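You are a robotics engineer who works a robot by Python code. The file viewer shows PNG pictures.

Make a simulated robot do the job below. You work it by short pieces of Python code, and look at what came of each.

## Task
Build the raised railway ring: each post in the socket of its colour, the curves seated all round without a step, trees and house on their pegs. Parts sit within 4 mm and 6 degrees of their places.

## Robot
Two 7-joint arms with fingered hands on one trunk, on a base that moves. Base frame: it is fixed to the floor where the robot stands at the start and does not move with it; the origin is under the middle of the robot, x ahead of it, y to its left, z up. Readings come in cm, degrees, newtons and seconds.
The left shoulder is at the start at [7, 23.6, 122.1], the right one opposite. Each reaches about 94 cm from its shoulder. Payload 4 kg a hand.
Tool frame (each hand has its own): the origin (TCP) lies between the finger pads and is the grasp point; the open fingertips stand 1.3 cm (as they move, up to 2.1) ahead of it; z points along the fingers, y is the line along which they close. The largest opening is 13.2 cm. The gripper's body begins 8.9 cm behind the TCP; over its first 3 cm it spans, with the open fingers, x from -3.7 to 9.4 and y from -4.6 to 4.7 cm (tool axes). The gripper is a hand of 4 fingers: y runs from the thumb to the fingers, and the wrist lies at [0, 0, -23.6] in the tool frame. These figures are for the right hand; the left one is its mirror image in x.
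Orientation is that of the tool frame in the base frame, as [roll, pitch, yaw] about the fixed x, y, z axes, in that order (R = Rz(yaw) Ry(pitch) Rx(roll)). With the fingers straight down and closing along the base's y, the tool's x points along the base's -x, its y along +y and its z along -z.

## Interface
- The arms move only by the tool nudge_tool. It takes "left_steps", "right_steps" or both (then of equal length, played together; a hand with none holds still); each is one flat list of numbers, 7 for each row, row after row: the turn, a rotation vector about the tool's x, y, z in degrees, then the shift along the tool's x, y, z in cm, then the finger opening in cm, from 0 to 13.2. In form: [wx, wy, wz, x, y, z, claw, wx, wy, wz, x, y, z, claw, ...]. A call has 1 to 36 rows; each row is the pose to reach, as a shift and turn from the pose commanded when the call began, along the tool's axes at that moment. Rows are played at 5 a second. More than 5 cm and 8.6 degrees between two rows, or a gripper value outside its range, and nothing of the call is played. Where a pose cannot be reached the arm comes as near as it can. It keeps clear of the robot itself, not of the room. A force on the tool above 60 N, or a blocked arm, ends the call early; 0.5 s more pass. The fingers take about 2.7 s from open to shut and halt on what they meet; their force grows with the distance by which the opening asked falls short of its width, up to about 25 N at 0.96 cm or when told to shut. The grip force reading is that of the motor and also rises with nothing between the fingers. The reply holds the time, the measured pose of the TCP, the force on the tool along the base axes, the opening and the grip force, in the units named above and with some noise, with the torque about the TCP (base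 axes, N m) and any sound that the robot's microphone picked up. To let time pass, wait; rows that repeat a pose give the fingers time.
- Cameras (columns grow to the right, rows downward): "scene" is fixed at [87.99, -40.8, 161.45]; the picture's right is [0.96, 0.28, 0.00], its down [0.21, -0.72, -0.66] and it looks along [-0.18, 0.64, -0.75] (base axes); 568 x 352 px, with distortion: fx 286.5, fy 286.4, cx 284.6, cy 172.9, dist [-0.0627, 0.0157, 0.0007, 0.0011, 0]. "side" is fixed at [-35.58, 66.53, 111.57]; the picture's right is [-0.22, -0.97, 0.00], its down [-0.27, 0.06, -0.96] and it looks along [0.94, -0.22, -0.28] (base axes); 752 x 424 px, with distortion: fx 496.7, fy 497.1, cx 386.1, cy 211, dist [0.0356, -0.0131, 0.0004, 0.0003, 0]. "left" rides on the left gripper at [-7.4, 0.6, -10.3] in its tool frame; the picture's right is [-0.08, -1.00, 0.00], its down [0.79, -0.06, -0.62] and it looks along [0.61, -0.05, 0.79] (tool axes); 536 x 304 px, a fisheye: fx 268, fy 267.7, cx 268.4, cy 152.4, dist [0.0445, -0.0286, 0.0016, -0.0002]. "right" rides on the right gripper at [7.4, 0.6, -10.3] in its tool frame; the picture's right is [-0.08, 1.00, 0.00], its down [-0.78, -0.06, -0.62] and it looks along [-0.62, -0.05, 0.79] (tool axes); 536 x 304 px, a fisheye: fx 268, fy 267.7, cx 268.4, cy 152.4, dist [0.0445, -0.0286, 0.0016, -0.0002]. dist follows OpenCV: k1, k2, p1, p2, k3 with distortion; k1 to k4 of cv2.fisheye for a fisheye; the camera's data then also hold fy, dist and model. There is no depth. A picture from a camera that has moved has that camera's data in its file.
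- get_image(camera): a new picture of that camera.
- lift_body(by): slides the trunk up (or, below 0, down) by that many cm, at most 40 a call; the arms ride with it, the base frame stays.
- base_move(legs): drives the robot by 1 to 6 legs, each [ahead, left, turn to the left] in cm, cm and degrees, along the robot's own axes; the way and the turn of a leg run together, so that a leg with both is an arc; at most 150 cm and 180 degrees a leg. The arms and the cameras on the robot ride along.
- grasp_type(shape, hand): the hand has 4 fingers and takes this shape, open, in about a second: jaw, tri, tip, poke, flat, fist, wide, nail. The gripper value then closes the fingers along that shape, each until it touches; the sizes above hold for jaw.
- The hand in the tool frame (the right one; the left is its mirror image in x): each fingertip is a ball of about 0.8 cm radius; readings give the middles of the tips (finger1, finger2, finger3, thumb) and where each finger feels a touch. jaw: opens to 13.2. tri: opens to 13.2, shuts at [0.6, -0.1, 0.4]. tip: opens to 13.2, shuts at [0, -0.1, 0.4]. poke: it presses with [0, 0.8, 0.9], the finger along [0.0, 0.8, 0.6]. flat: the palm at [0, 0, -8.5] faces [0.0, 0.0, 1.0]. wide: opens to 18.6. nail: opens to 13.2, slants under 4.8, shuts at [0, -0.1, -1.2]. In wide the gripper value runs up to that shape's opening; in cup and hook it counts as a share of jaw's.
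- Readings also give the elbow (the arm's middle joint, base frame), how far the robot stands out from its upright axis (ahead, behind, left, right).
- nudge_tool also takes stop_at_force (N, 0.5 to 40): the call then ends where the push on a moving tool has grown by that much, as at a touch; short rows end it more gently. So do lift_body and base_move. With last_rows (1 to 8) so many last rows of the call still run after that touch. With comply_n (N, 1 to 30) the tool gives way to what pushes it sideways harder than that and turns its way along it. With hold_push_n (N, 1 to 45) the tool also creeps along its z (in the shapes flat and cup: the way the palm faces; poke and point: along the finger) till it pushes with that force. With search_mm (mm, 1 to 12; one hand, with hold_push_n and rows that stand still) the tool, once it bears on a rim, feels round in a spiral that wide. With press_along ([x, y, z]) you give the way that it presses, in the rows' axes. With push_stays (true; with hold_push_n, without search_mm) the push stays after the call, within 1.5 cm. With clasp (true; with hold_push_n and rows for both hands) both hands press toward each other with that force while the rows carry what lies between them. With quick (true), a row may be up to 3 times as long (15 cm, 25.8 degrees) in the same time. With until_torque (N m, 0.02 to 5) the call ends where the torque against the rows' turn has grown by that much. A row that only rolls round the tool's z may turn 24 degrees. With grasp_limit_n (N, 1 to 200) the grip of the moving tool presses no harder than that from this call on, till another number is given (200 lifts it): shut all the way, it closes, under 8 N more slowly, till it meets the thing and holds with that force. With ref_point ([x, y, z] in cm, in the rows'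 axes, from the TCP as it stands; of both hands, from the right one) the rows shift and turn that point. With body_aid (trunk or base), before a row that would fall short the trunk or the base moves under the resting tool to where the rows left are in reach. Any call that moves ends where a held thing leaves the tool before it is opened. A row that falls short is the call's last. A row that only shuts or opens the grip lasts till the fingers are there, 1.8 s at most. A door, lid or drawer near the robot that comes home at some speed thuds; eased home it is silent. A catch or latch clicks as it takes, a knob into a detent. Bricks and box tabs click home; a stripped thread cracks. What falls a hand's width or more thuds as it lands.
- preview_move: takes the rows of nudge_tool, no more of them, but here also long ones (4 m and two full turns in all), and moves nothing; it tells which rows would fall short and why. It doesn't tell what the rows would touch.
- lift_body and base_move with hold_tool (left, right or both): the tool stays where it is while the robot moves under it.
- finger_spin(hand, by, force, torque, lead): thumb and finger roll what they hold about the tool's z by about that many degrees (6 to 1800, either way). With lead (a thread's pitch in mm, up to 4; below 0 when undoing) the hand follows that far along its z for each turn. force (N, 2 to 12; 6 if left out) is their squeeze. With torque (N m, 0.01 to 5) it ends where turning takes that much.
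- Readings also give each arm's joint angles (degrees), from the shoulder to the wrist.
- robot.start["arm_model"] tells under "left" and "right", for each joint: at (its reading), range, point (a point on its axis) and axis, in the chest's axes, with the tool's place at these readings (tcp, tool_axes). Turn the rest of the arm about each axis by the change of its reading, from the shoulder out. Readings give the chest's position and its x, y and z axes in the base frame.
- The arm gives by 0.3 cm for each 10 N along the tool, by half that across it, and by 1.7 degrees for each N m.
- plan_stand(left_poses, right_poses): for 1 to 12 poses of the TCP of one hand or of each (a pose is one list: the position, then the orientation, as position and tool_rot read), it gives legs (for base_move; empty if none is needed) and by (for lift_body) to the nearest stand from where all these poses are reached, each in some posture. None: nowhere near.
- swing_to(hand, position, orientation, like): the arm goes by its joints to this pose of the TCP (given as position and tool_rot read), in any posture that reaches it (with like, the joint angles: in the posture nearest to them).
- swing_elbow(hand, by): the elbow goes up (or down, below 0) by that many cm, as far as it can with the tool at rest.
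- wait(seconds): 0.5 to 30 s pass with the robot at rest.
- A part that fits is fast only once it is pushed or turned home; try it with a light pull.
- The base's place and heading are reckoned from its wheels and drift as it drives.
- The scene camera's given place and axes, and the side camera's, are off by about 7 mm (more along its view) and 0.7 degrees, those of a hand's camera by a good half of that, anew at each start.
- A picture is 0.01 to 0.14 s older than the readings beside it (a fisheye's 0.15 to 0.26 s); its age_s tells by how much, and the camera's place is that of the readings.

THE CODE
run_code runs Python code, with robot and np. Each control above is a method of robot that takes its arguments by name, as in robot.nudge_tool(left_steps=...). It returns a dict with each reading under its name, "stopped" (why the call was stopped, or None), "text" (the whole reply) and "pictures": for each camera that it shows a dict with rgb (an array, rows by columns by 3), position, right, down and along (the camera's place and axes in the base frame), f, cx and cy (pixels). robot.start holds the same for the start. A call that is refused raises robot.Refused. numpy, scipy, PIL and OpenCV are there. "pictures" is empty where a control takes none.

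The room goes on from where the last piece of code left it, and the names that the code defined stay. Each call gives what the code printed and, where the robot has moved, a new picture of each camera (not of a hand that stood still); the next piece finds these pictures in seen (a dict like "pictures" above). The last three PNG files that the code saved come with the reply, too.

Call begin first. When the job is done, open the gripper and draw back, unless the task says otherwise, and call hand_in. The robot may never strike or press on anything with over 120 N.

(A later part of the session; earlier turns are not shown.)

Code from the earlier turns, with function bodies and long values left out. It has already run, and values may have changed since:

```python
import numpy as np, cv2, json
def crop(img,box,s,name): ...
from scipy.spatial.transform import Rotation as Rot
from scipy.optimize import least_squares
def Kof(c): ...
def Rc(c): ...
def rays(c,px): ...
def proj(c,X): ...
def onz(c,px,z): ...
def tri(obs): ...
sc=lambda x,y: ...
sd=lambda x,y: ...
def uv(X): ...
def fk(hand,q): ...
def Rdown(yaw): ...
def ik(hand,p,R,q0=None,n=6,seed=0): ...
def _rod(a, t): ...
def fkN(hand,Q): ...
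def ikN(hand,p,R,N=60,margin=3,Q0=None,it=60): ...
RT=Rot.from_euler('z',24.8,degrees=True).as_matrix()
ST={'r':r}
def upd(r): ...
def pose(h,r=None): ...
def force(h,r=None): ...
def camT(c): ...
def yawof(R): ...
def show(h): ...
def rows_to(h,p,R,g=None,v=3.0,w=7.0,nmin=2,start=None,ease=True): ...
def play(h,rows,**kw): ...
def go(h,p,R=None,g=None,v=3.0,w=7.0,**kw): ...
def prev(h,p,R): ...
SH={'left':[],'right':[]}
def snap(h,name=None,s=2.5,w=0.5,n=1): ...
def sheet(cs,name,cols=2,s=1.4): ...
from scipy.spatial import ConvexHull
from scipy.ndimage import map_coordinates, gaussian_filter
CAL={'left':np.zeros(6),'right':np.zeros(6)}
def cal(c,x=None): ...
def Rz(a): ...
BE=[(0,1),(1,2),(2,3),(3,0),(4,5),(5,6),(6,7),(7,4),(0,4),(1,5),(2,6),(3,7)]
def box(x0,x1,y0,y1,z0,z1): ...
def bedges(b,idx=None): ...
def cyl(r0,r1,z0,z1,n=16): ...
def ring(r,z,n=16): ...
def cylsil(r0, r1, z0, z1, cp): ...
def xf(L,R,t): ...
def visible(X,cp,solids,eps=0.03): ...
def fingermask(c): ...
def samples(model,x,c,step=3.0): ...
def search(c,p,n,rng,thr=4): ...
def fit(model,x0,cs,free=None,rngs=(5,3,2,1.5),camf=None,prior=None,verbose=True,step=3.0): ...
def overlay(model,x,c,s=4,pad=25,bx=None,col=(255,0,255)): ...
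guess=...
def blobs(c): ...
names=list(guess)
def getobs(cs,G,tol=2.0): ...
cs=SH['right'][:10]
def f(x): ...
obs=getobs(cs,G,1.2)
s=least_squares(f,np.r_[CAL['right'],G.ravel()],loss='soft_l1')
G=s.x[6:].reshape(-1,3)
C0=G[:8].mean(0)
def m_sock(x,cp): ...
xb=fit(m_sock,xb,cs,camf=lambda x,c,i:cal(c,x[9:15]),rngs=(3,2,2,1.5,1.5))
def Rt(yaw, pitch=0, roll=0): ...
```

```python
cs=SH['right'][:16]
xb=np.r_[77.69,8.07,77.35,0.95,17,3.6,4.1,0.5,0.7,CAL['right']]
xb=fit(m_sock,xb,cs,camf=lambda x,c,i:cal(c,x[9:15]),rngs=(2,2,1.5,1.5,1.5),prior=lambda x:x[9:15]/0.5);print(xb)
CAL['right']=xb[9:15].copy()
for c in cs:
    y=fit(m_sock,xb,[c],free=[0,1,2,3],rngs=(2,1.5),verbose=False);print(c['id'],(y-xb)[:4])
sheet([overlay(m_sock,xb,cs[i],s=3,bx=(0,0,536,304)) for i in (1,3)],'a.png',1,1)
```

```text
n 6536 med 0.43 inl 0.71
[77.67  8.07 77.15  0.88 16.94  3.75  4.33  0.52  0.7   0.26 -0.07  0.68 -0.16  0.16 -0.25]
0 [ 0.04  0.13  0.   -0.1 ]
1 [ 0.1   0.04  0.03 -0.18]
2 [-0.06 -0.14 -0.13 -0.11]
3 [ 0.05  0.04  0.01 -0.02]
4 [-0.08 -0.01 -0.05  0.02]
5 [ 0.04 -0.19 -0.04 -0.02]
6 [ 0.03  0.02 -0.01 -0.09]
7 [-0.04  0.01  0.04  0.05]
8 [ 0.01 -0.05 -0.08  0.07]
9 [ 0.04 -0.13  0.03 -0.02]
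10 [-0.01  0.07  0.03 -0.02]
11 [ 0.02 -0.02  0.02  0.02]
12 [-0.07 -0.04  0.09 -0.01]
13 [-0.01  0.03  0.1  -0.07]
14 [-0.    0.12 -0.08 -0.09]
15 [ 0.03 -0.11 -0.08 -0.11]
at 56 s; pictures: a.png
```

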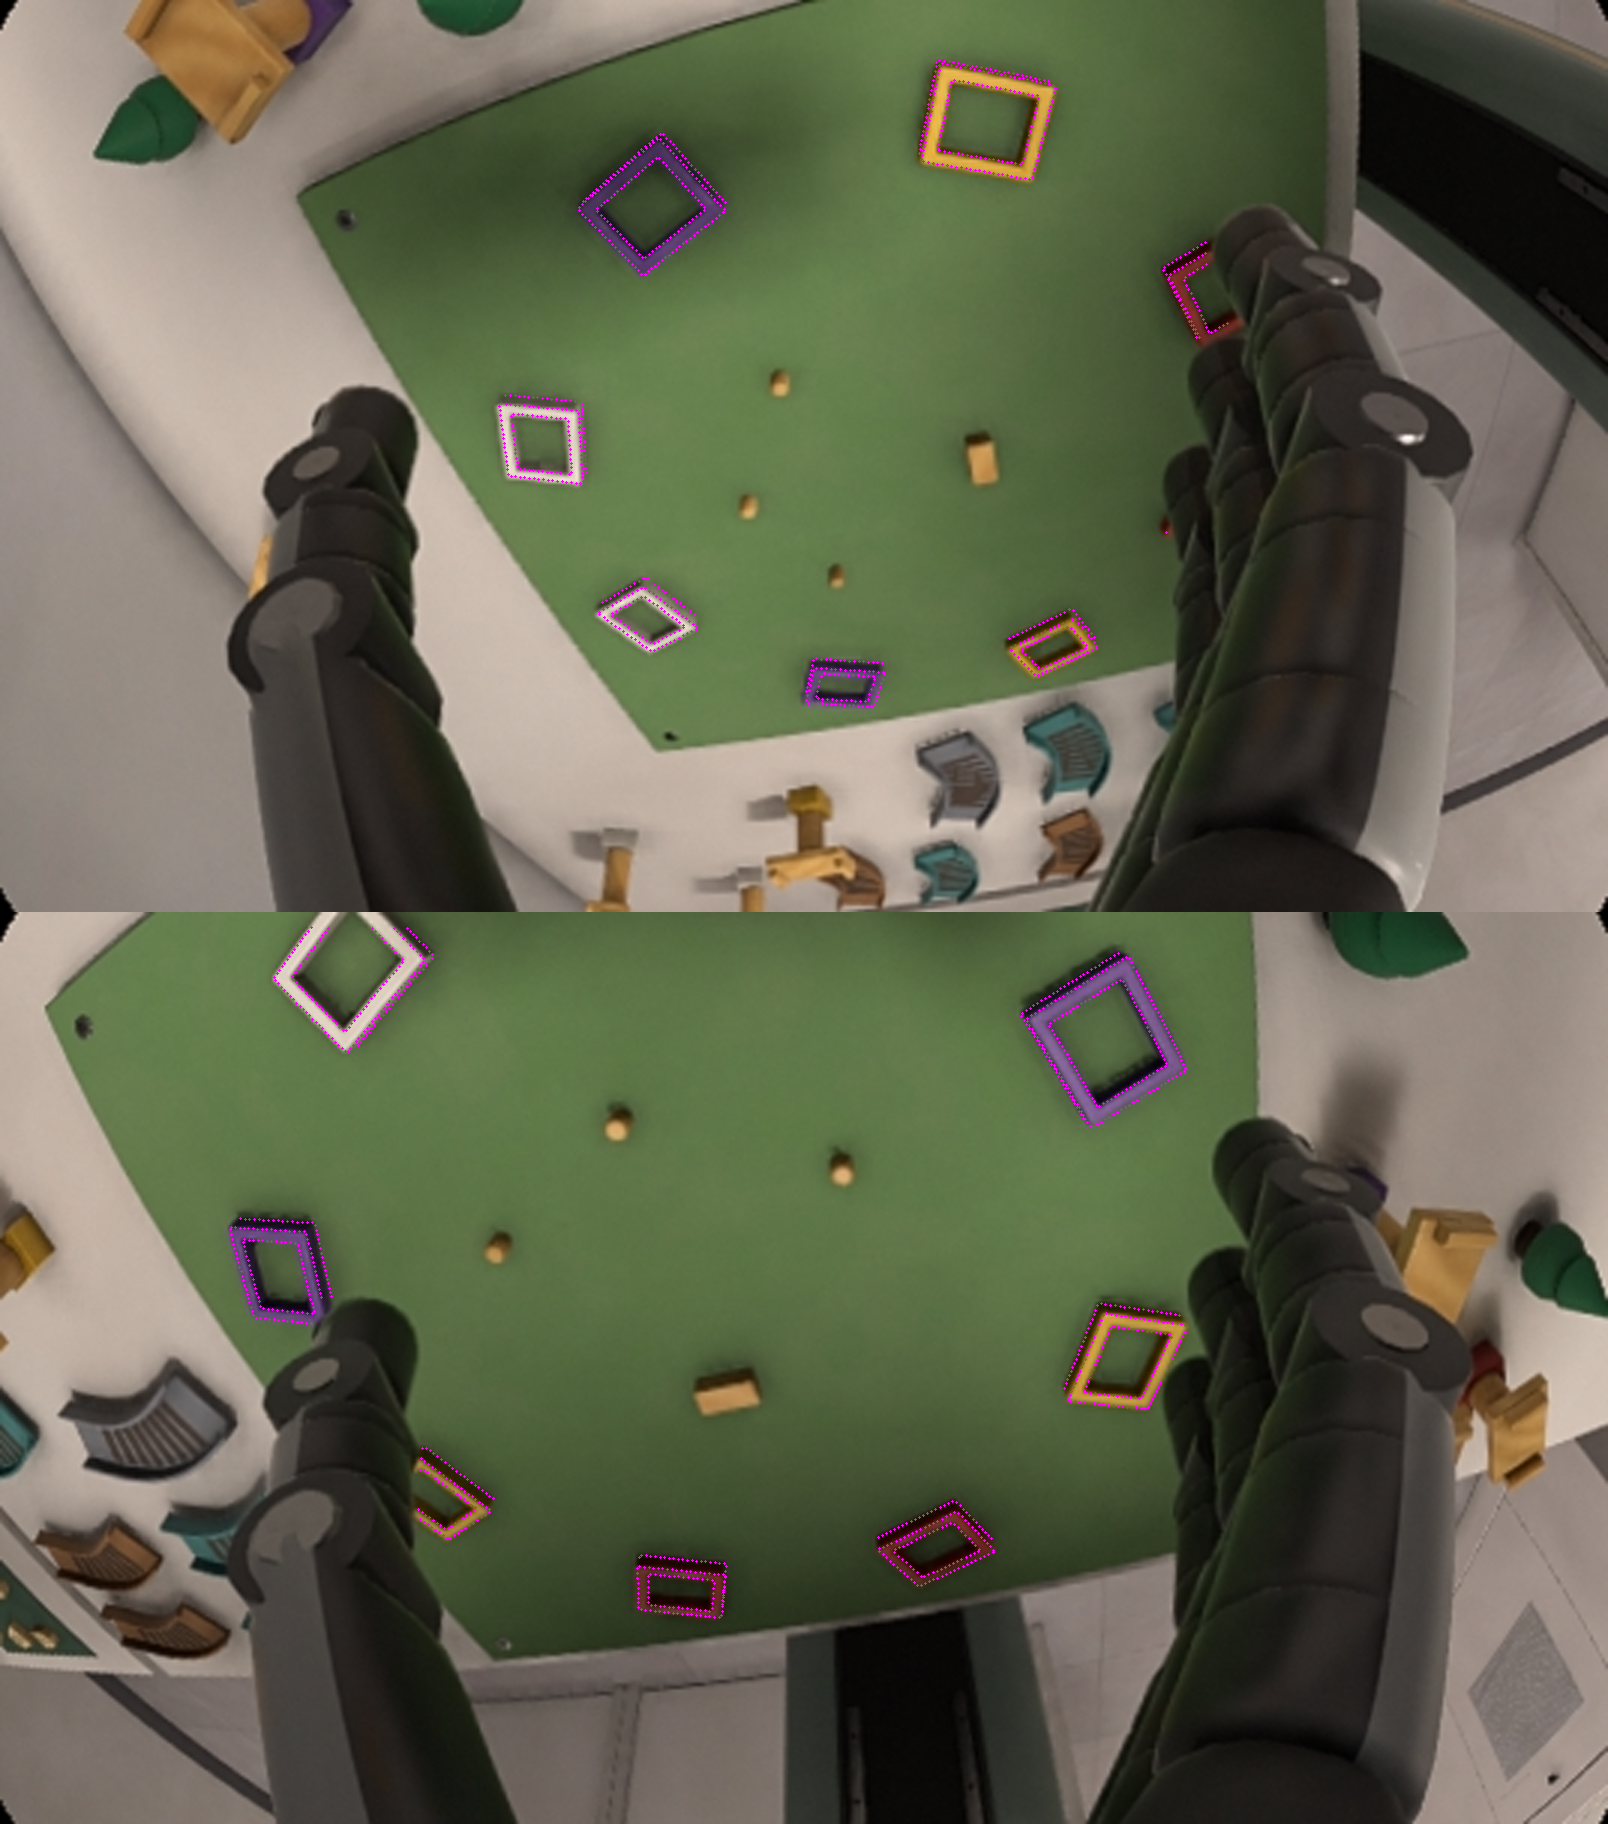

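```python
def lookat(h,X,yaw,z,pitch=0,name=None,n=1):
    R=Rt(yaw,pitch if h=='right' else -pitch);sg=1 if h=='right' else -1
    al=R@np.array([-0.62*sg,-0.05,0.79]);cpos=R@np.array([7.4*sg,0.6,-10.3])
    t=(X[2]-(z+cpos[2]))/al[2];p=np.array(X,float)-al*t-cpos
    tx=prev(h,p,R)
    if not tx.startswith('every'): print(p,tx[:400]);return None
    go(h,p,R);c=snap(h,name,n=n);print(c['id'],end=' ');show(h);return c
i0=len(SH['right'])
lookat('right',[76,-17.6,81],90,90)
lookat('right',[76,-17.6,81],170,90)
lookat('right',[65,-23,80],180,90)
lookat('right',[65,-25,80],230,90)
sheet(SH['right'][i0:i0+2],'a.png',1,2.8);sheet(SH['right'][i0+2:],'b.png',1,2.8)
```

```text
OFF by 0.56 
16 right p [ 75.01 -25.31  89.57] yaw 89.8 z [-0.3  0.1] w 13.2 gf 0.0 F [-0.9  0.2 -0.2] q [ 106.   66. -128.  126.  -67.   -8.  -32.]
17 right p [ 83.72 -19.66  90.23] yaw 170.1 z [ 0.1 -0.1] w 13.2 gf 0.2 F [-0.8 -0.1 -1. ] q [ 102.   49. -122.  112.  -66.   -2. -109.]
18 right p [ 73.66 -23.77  90.08] yaw -180.0 z [0.2 0.4] w 13.2 gf 0.0 F [ 0.4  0.1 -1.1] q [ 104.   66. -125.  130.  -69.  -10. -118.]
19 right p [ 70.95 -18.75  89.87] yaw -130.2 z [-0.3 -0.3] w 13.2 gf 0.0 F [-0.6 -0.2 -0.3] q [ 101.   57. -124.  135.  -68.  -13. -155.]
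at 68 s; pictures: scene, right, side, a.png, b.png
```

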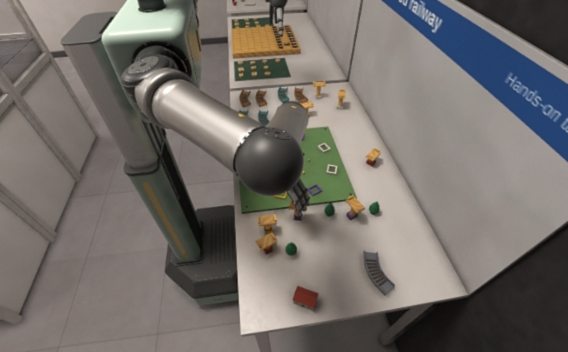

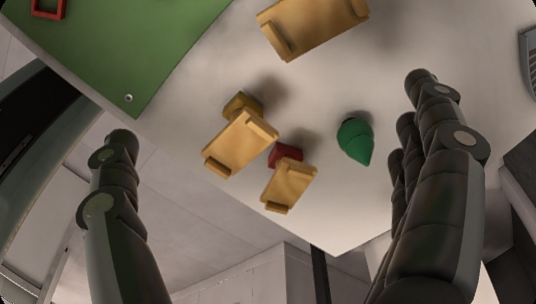

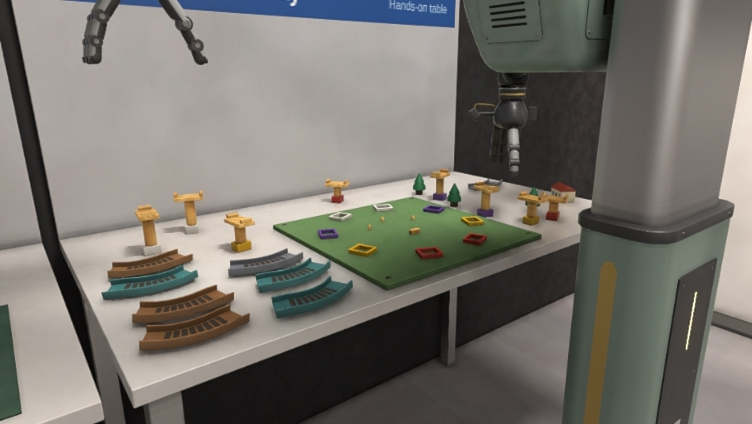

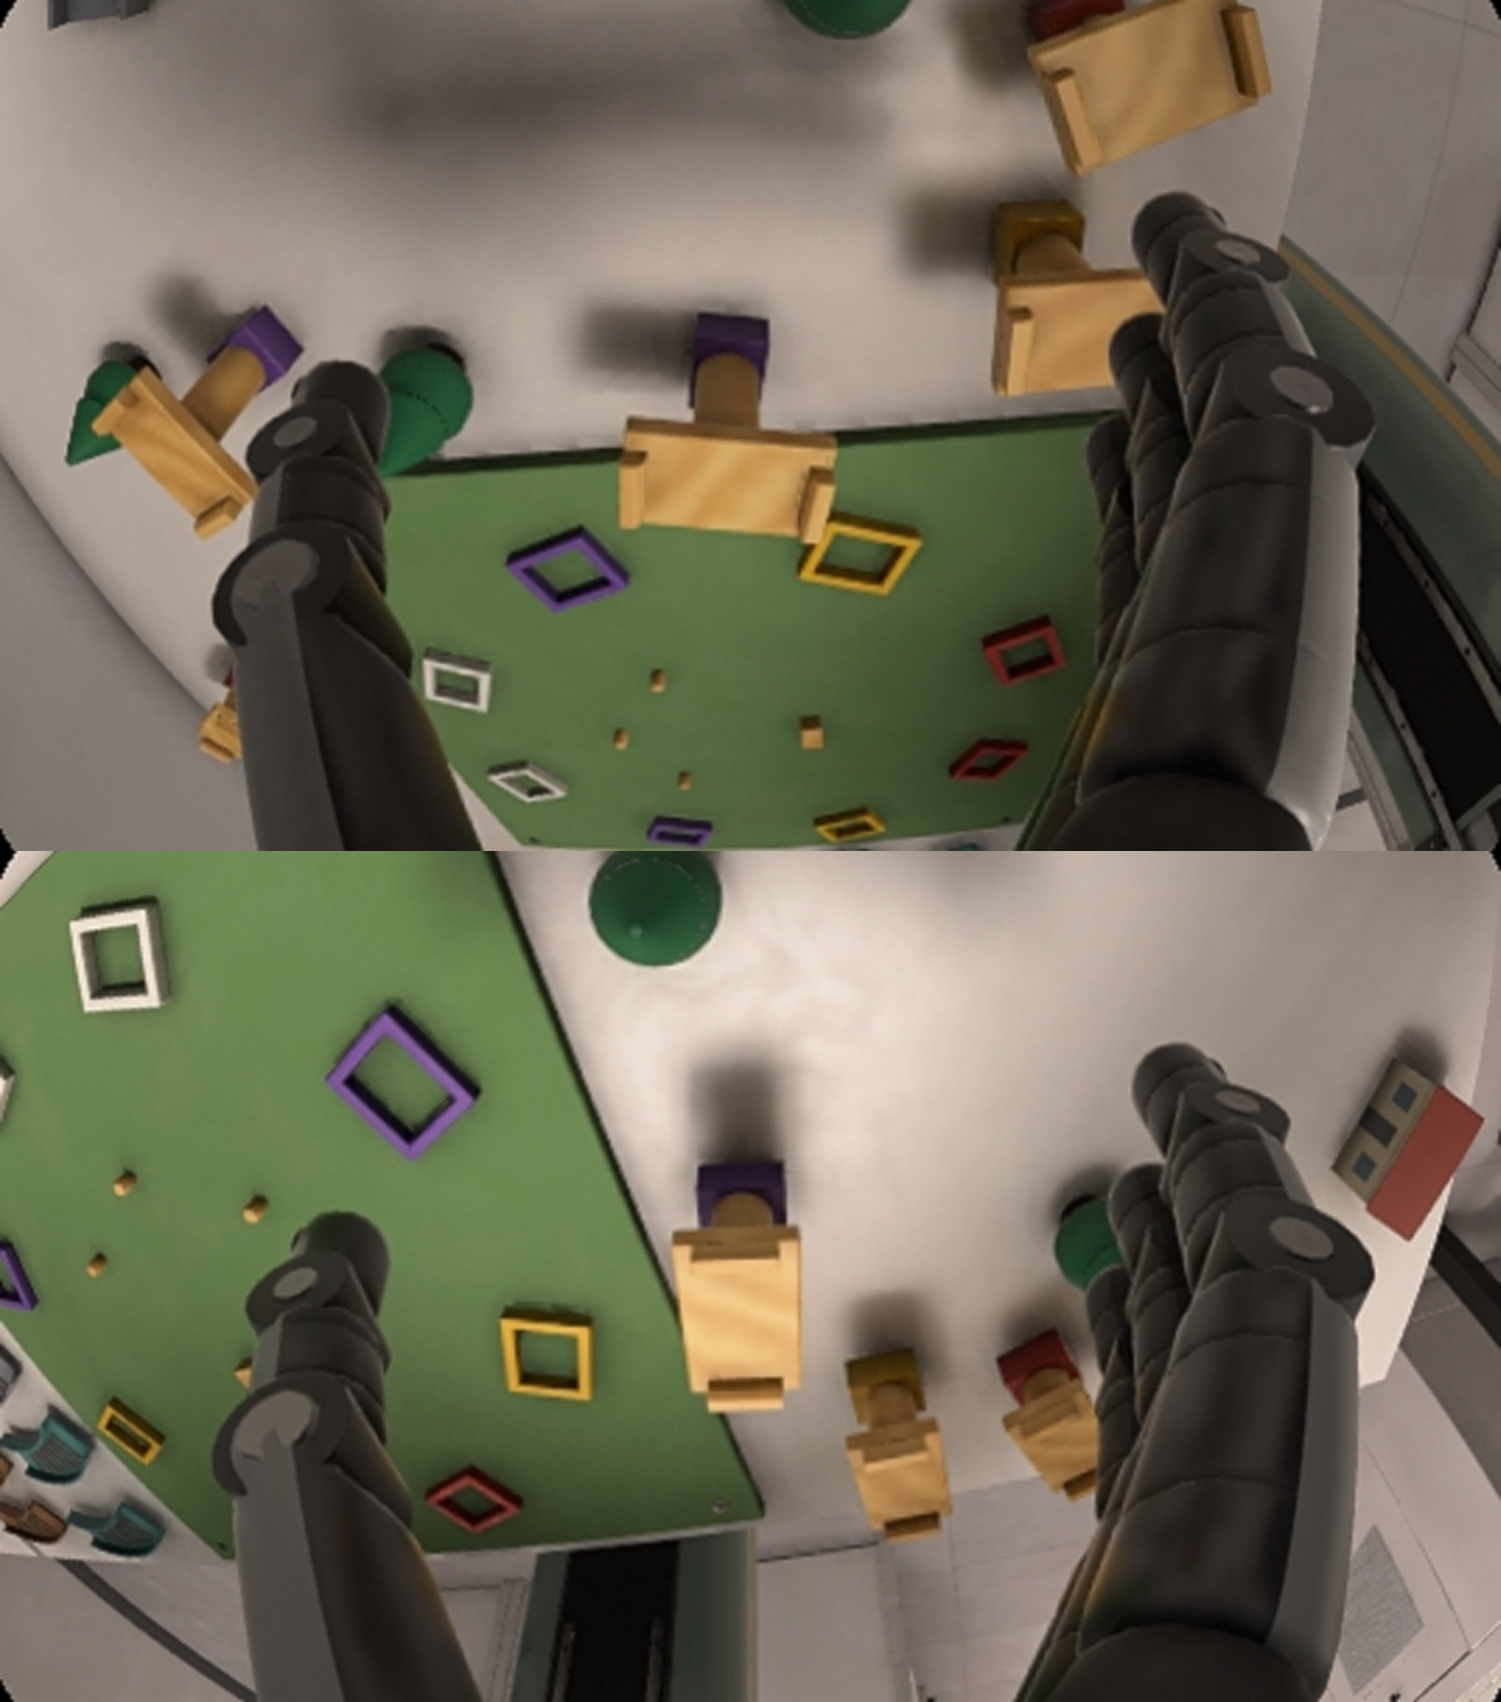

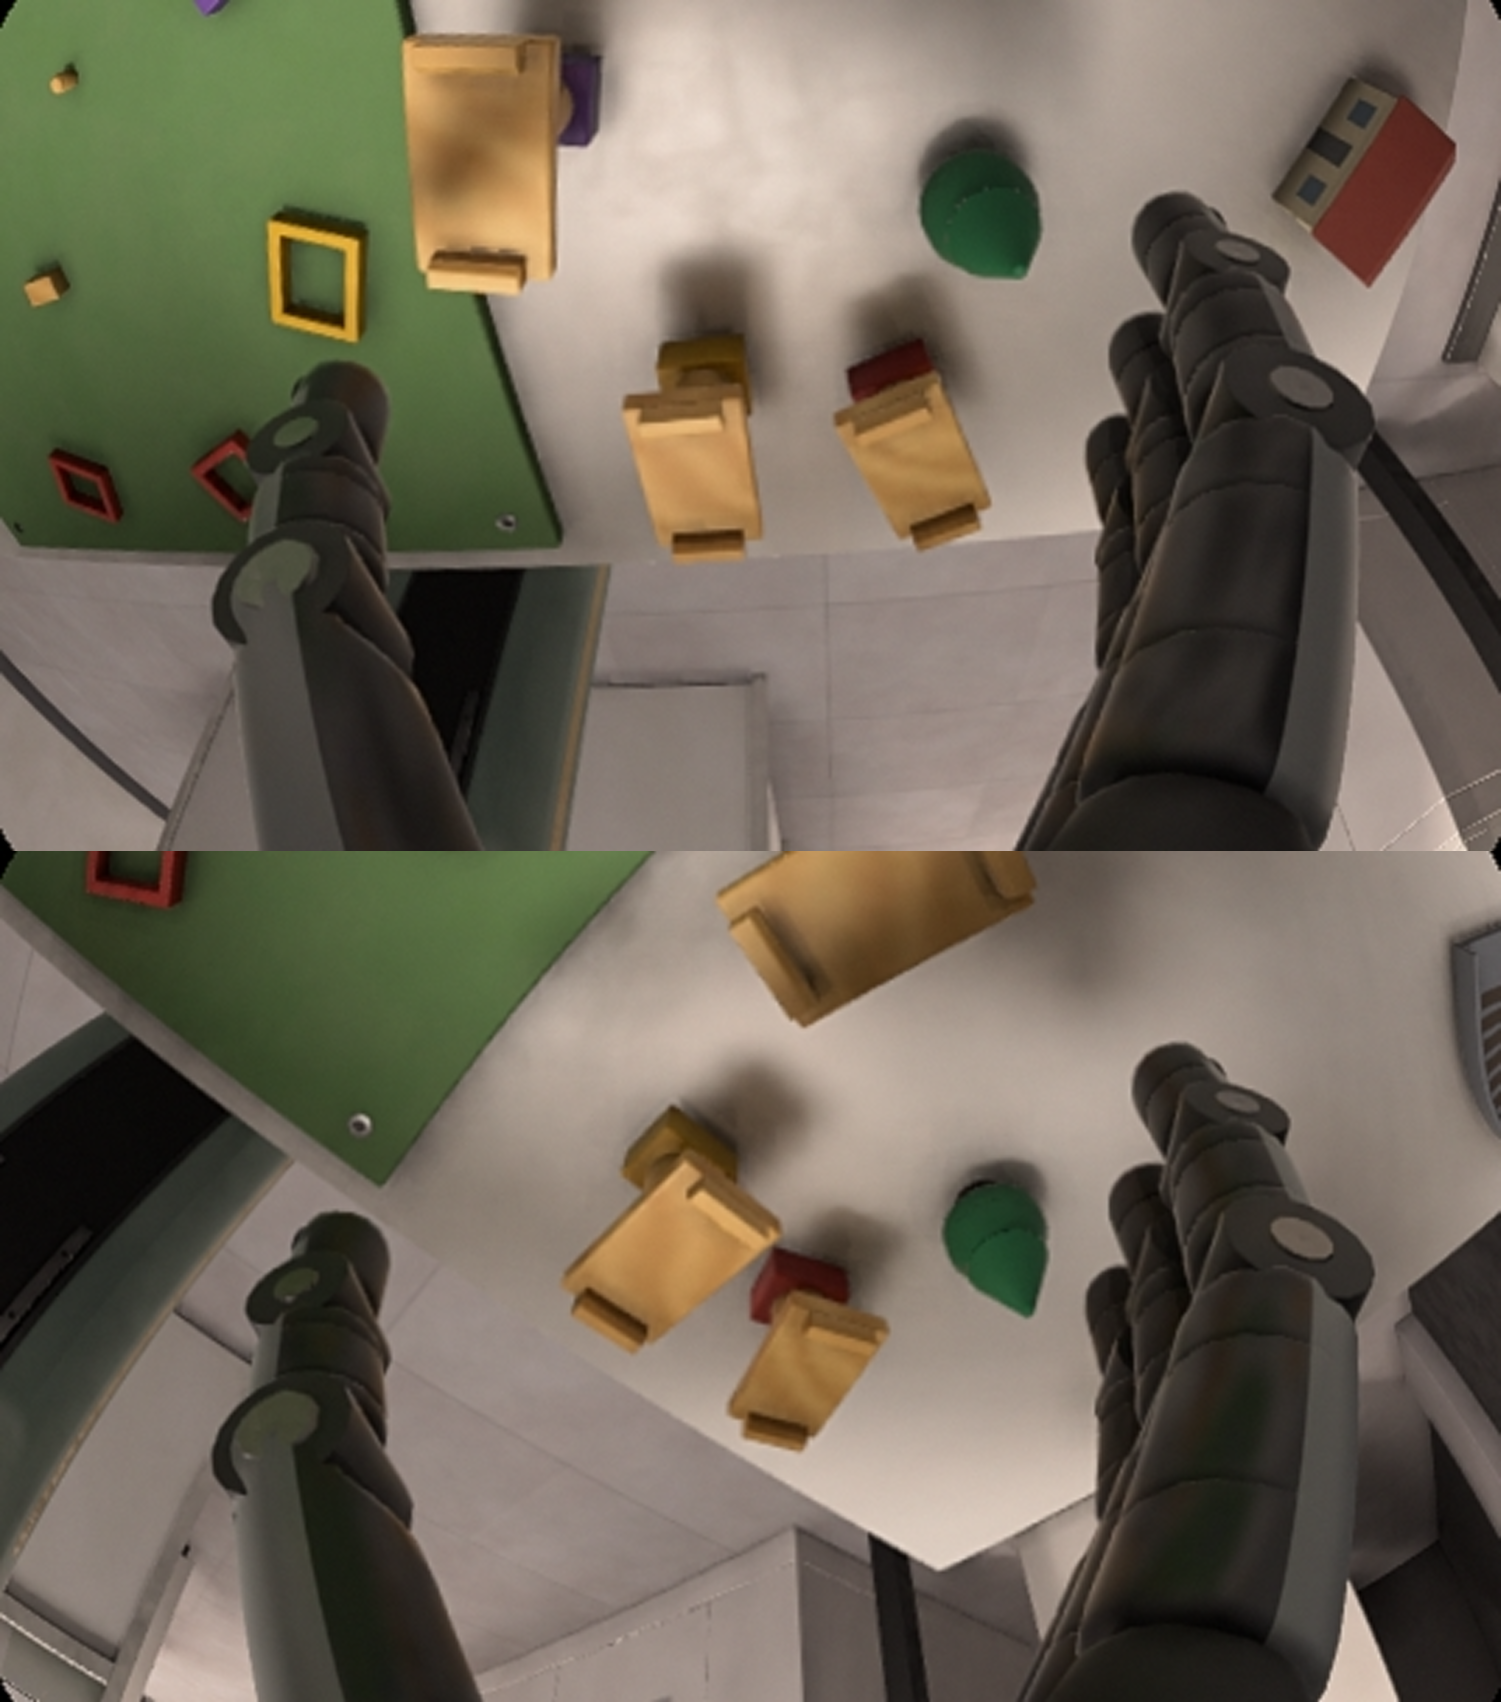

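```python
R_=SH['right']
def px(x,y,s=2.8,oy=0): return ((x+.5)/s-.5,(y-oy+.5)/s-.5)
print(tri([(cal(R_[16]),px(626,432)),(cal(R_[17]),px(800,1238,oy=851)),(cal(R_[18]),px(559,45))]))
print(tri([(cal(R_[16]),px(836,447)),(cal(R_[17]),px(800,1390,oy=851)),(cal(R_[18]),px(553,278))]))
print(tri([(cal(R_[17]),px(673,1245,oy=851)),(cal(R_[18]),px(404,45))]))
print(tri([(cal(R_[16]),px(698,314)),(cal(R_[17]),px(783,1161,oy=851))]))
print(tri([(cal(R_[16]),px(695,334)),(cal(R_[17]),px(785,1190,oy=851))]))
# yellow, red caps
print(tri([(cal(R_[18]),px(624,408)),(cal(R_[19]),px(688,1162,oy=851))]),tri([(cal(R_[18]),px(761,537)),(cal(R_[19]),px(650,1340,oy=851))]))
print(tri([(cal(R_[18]),px(838,424)),(cal(R_[19]),px(790,1302,oy=851))]),tri([(cal(R_[18]),px(990,506)),(cal(R_[19]),px(815,1440,oy=851))]))
```

```text
(array([ 78.62, -20.01,  83.31]), [0.14, 0.12, 0.16])
(array([ 72.89, -18.85,  83.3 ]), [0.03, 0.05, 0.07])
(array([ 79.17, -16.46,  83.02]), [0.05, 0.05])
(array([ 77.14, -19.38,  76.09]), [0.08, 0.08])
(array([ 77.06, -19.45,  77.81]), [0.05, 0.05])
(array([ 68.06, -19.7 ,  82.22]), [0.1, 0.1]) (array([ 62.28, -23.34,  82.07]), [0.14, 0.14])
(array([ 65.94, -26.07,  80.82]), [0.1, 0.1]) (array([ 62.34, -31.41,  81.41]), [0.06, 0.06])
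at 68 s; pictures: none, as the robot has not moved
```

```python
# dims: foot a (along cap), foot b, foot h, col r, cap L, cap W, cap t, lip len, lip w, lip h
PD=np.array([2.4,3.0,1.6,0.95,5.9,3.4,0.6,2.2,0.5,0.7])
def post_local(H,D,cp):
    fa,fb,fh,r,L,W,t,ll,lw,lh=D
    foot=box(-fa/2,fa/2,-fb/2,fb/2,0,fh);cap=box(-L/2,L/2,-W/2,W/2,H-t,H)
    lips=[box(-L/2,-L/2+lw,-ll/2,ll/2,H,H+lh),box(L/2-lw,L/2,-ll/2,ll/2,H,H+lh)]
    E=bedges(foot)+bedges(cap)+cylsil(r,r,fh,H-t,cp)
    for l in lips: E+=bedges(l,range(4,12))
    return E,[foot,cap,cyl(r,r,fh-0.1,H-t+0.1,12)]+lips
def post_at(p,R,H,D,cp):
    E,S=post_local(H,D,R.T@(cp-p));return xf(E,R,p),xf(S,R,p)
def m3(x,cp):
    E=[];S=[]
    for k in range(3):
        u,v,a,H=x[11+4*k:15+4*k];e,s=post_at(np.array([u,v,x[10]]),Rz(a),H,x[:10],cp);E+=e;S+=s
    return E,S
x3=np.r_[PD,76.2, 76.0,-17.7,-11,7.0, 65.15,-21.5,1.5,5.9, 64.15,-28.7,24,4.9]
cs=R_[16:20]
x3=fit(m3,x3,cs,free=range(10,23),rngs=(6,4,3));print(x3)
x3=fit(m3,x3,cs,rngs=(3,2,2,1.5));print(x3)
sheet([overlay(m3,x3,c,s=4,bx=b) for c,b in zip(cs,[(210,0,460,200),(220,100,420,260),(130,0,370,210),(180,0,380,220)])],'a.png',2,1)
```

```text
n 1769 med 0.64 inl 0.53
[  2.4    3.     1.6    0.95   5.9    3.4    0.6    2.2    0.5    0.7   75.98  76.15 -17.62 -11.72   7.32  65.29 -21.5    2.03   6.33  64.27 -28.63
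  22.77   5.33]
n 1826 med 0.48 inl 0.65
[  2.5    3.15   1.69   1.08   5.87   3.48   0.69   2.47   0.51   0.82  75.92  76.18 -17.64 -11.24   7.39  65.28 -21.43   1.68   6.35  64.29 -28.62
  23.56   5.36]
at 68 s; pictures: a.png
```

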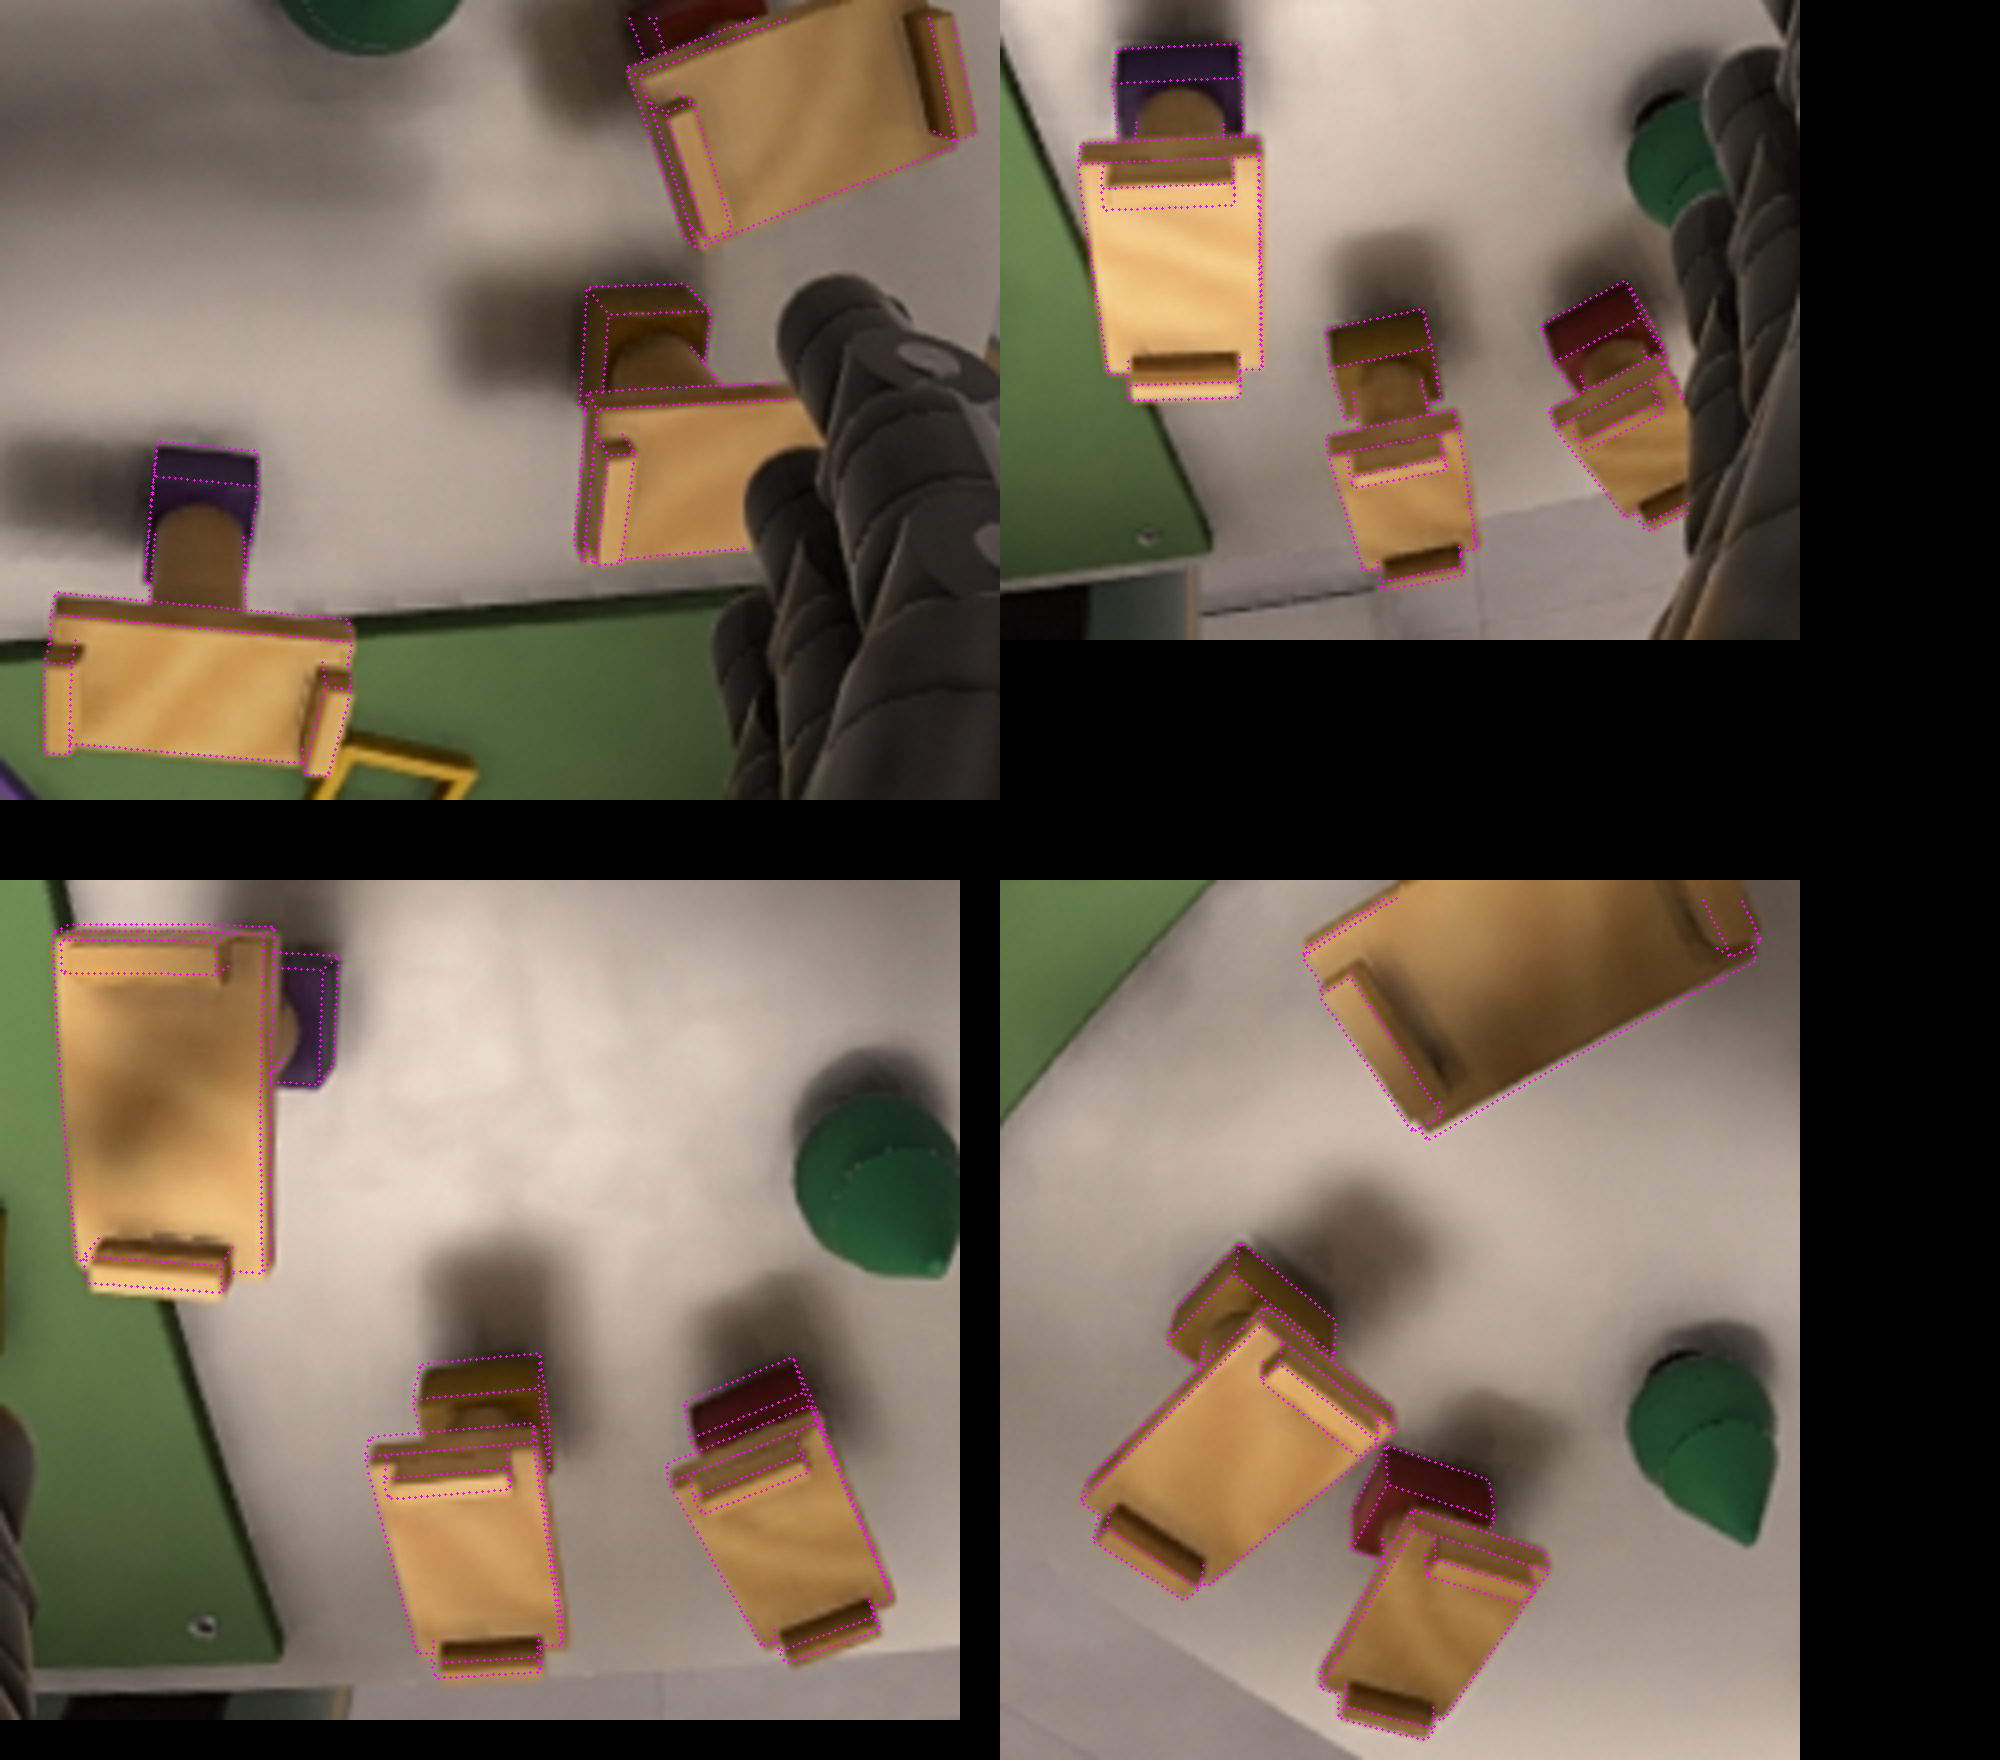

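```python
PD=x3[:10].copy();ZT=75.95;PH={'red':5.36,'yel':6.36,'pur':7.37,'wh':8.38}
go('right',[76,-22,98],150);go('right',[76,-30,100],90)
def chest():
    r=ST['r'];return RT.T@np.array(r['chest position']),RT.T@np.array(r['chest axes']).T
def sols(h,p,R,margin=5,N=60):
    if np.isscalar(R): R=Rdown(R)
    cp,cR=chest();return ikN(h,cR.T@(np.array(p,float)-cp),cR.T@R,N=N,margin=margin)
Q=sols('left',[76,40,100],180);print(Q.round()[np.argsort(Q[:,0])]);show('right');show('left')
```

```text
[[ -61.  114.   57.  128.  -78.    6.   58.]
 [ -61.  114.   57.  128.  -78.    6.   58.]
 [ -53.  117.   47.  128.  -73.    7.   59.]
 [ -37.  129.   22.  129.  -54.   11.   62.]
 [ -32.  142.    9.  130.  -38.   13.   65.]
 [ -32.  142.    9.  130.  -38.   13.   65.]
 [ -32.  142.    9.  130.  -38.   13.   65.]
 [ -32.  142.    9.  130.  -38.   13.   65.]
 [ -32.  142.    9.  130.  -38.   13.   65.]
 [ -32.  142.    9.  130.  -38.   13.   65.]
 [ -32.  142.    9.  130.  -38.   13.   65.]
 [ -32.  142.    9.  130.  -38.   13.   65.]
 [ -32.  142.    9.  130.  -38.   13.   65.]
 [ -32.  142.    9.  130.  -38.   13.   65.]
 [ -32.  142.    9.  130.  -38.   13.   65.]
 [ 118.   66. -121.  128.  -79.    5.   58.]
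 [ 118.   66. -121.  128.  -79.    5.   58.]
 [ 118.   66. -122.  128.  -78.    5.   58.]
 [ 120.   65. -125.  128.  -77.    6.   58.]
 [ 121.   65. -126.  128.  -77.    6.   58.]
 [ 126.   64. -131.  128.  -74.    7.   59.]
 [ 132.   60. -141.  128.  -68.    8.   60.]
 [ 133.   60. -142.  128.  -68.    8.   60.]
 [ 133.   60. -142.  128.  -67.    8.   60.]]
right p [ 75.96 -29.78  99.78] yaw 90.2 z [0.1 0.5] w 13.2 gf 0.0 F [-0.5  0.9 -0.6] q [ 115.   75. -117.  127.  -84.    4.  -39.]
left p [ 78.85  56.2  113.68] yaw 0.8 z [-0.1 -0. ] w 13.17 gf 0.0 F [ 0.5 -0.6  0.2] q [ -11.  128.    5.  107.  -69.   33. -151.]
at 75 s; pictures: scene, right, side
```

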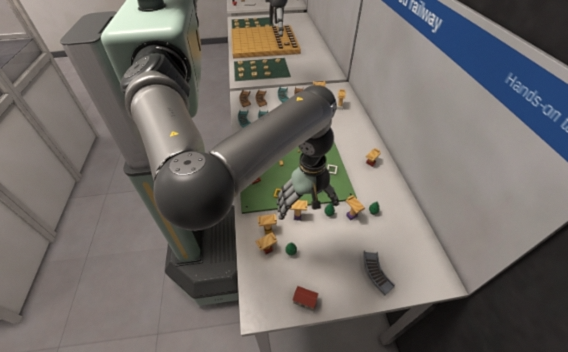

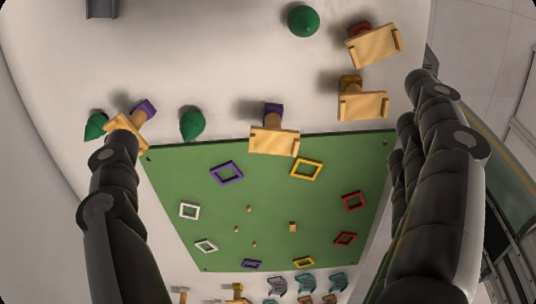

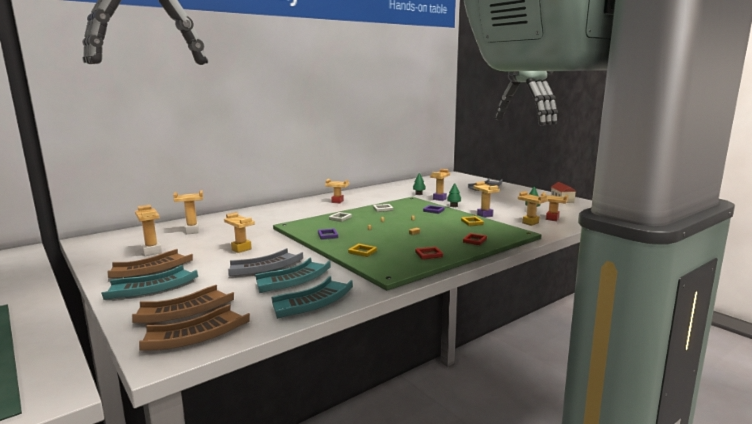

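```python
def swing(h,p,R,like=None):
    if np.isscalar(R): R=Rdown(R)
    kw={} if like is None else {'like':[float(a) for a in like]}
    r=upd(robot.swing_to(hand=h,position=[float(a) for a in RT@np.array(p,float)],orientation=[float(a) for a in Rot.from_matrix(RT@R).as_euler('xyz',degrees=True)],**kw));show(h);return r
Q=sols('left',[78,42,106],170);print(Q.round()[np.argsort(Q[:,0])][-6:])
r=swing('left',[78,42,106],170,like=[130,65,-125,120,-78,10,45]);print(r['text'][:200])
```

```text
[[ 142.   60. -141.  124.  -73.   17.   44.]
 [ 142.  -17.  140.  126.   39.   24.   71.]
 [ 142.   60. -142.  124.  -73.   17.   45.]
 [ 143.  -16.  142.  126.   37.   25.   71.]
 [ 143.  -16.  142.  126.   37.   25.   71.]
 [ 143.  -16.  142.  126.   37.   25.   71.]]
left p [ 77.98  41.91 105.84] yaw 169.9 z [-0.2  0.1] w 13.17 gf 0.1 F [0.2 0.6 0.1] q [ 136.   63. -131.  124.  -80.   16.   44.]
time: 81.4
left_position: [53.21, 70.75, 105.84]
left_tool_rot: [-179.9, 0.2, 14.7]
left_force: [-0.1, 0.6, 0.1]
left_moment: [-0.01, 0.03, 0.0]
left_width: 13.17
left_grip_force: 0.1
left_shape: jaw
at 81 s; pictures: scene, left, side
```

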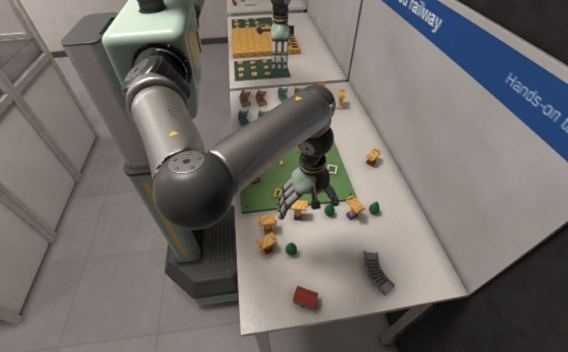

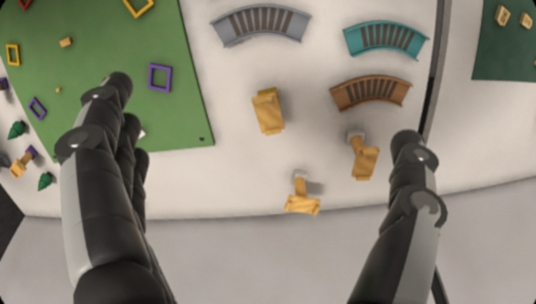

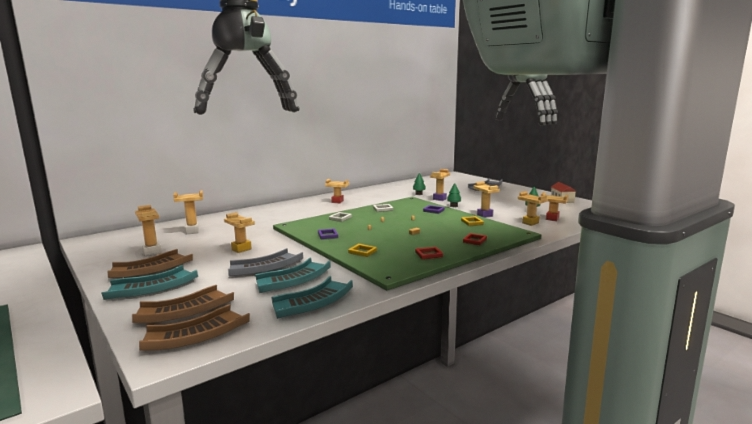

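```python
go('left',[76,24,98],150)
for p,y,pi,ro in [([68,12,98],180,0,0),([78,4+8,95],180,30,0),([74,14,90],160,30,0),([78,18,92],90,30,0),([78,16,90],60,0,0),([86,14,92],10,0,0),([80,12,88],20,0,0),([76,14,90],90,-22,0),([76,10,88],100,0,0),([74,14,93],120,0,22),([76,14,93],120,0,-22),([78,10,88],150,0,0),([82,10,88],190,0,0),([76,10,92],230,0,0)]:
    R=Rt(y,pi,ro);t=prev('left',p,R)
    if not t.startswith('every'): print(t[:300]);continue
    go('left',p,R);c=snap('left');show('left')
go('left',[76,14,96],160)
L_=SH['left'];cs=L_[:]
def m_sock2(x,cp): return m_sock(xb,cp)
xc=fit(m_sock2,np.zeros(6),cs,camf=lambda x,c,i:cal(c,x),rngs=(8,6,4,3,2,1.5),prior=lambda x:x/0.5);print(xc)
CAL['left']=xc.copy()
for c in cs:
    y=fit(m_sock,xb,[c],free=[0,1,2,3],rngs=(2,1.5),verbose=False);print(c['id'],(y-xb)[:4])
sheet([overlay(m_sock,xb,cs[i],s=3,bx=(0,0,536,304)) for i in (1,5)],'a.png',1,1)
```

```text
left p [67.9  11.96 98.29] yaw -179.9 z [ 0.1 -0.2] w 13.17 gf 0.1 F [ 0.8 -0.2 -0.2] q [ 112.   14. -111.  136.  -64.    4.  118.]
left p [77.98 11.94 95.09] yaw -179.9 z [-28.8  -0.2] w 13.17 gf 0.0 F [-0.3 -0.2 -0.4] q [ 104.    8. -123.   89.  -66.   43.   76.]
left p [74.01 13.99 89.79] yaw 159.6 z [-26.7  10.3] w 13.17 gf 0.1 F [ 0.2 -0.3  0.9] q [ 102.    2. -130.   93.  -63.   37.   64.]
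left p [78.02 18.27 92.05] yaw 90.3 z [-0.2 28.7] w 13.17 gf 0.1 F [-0.1  0.5  1. ] q [ 111.  -10. -133.  105.  -71.   18.   13.]
left p [77.77 15.85 89.93] yaw 60.0 z [0.1 0.2] w 13.17 gf 0.1 F [-0.6 -0.2  0. ] q [ 108.   17. -128.  118.  -53.    1.  -26.]
OFF by 0.48 
left p [86.2  13.96 92.21] yaw 9.7 z [-0.  -0.3] w 13.17 gf 0.0 F [-0.1  0.2 -0.1] q [ 108.   13. -128.  101.  -54.   11.  -85.]
left p [79.78 11.99 87.75] yaw 20.0 z [-0.2 -0.2] w 13.17 gf 0.0 F [0.  0.5 0.4] q [ 102.   11. -126.  109.  -55.    1.  -67.]
left p [76.07 13.91 90.02] yaw 90.0 z [  0.4 -21.1] w 13.17 gf 0.3 F [ 0.2 -0.6 -0.2] q [  93.   40. -117.  123.  -46.   -7.  -14.]
left p [76.02 10.06 88.09] yaw 99.9 z [-0.4 -0.3] w 13.17 gf 0.1 F [-0.4  0.1 -0.2] q [  94.   13. -115.  112.  -65.   -6.   16.]
left p [73.95 13.99 93.01] yaw 120.3 z [18.7 10.7] w 13.18 gf 0.0 F [-0.  -0.5 -0.3] q [ 108.   -4. -123.  129.  -72.  -15.   68.]
left p [76.07 13.93 93.18] yaw 119.9 z [-18.6 -10.7] w 13.18 gf 0.1 F [ 0.4 -0.2 -0.2] q [ 103.   25. -122.  109.  -53.   23.   22.]
left p [78.05  9.99 88.02] yaw 150.1 z [0.2 0.3] w 13.18 gf 0.1 F [ 0.3  0.4 -0.9] q [  99.   10. -120.  110.  -60.   -2.   66.]
left p [81.91 10.01 87.8 ] yaw -169.9 z [-0.3  0. ] w 13.18 gf 0.0 F [0.3 0.9 0.2] q [  95.   12. -116.  101.  -64.    0.   98.]
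left p [75.81 10.16 91.94] yaw -130.2 z [ 0.3 -0.1] w 13.18 gf 0.0 F [-0.8  0.   0.1] q [  97.   15. -109.  116.  -71.   -2.  149.]
n 5497 med 0.67 inl 0.53
[-0.04 -0.26  0.08 -0.5   0.12  0.04]
0 [-0.07 -0.08  0.06  0.  ]
1 [-0.12  0.    0.06 -0.09]
2 [-0.27  0.1   0.04  0.04]
3 [0.05 0.21 0.05 0.03]
4 [ 0.07 -0.08  0.02  0.06]
5 [ 0.06 -0.16  0.09  0.08]
6 [-0.   -0.23  0.1  -0.02]
7 [-0.04 -0.23 -0.    0.13]
8 [-0.02 -0.06 -0.07  0.09]
9 [ 0.   -0.1  -0.01 -0.  ]
10 [-0.12 -0.04  0.05  0.06]
11 [-0.01 -0.    0.04 -0.06]
12 [ 0.01 -0.13  0.03  0.13]
13 [-0.12 -0.05  0.   -0.06]
at 123 s; pictures: scene, left, side, a.png
```

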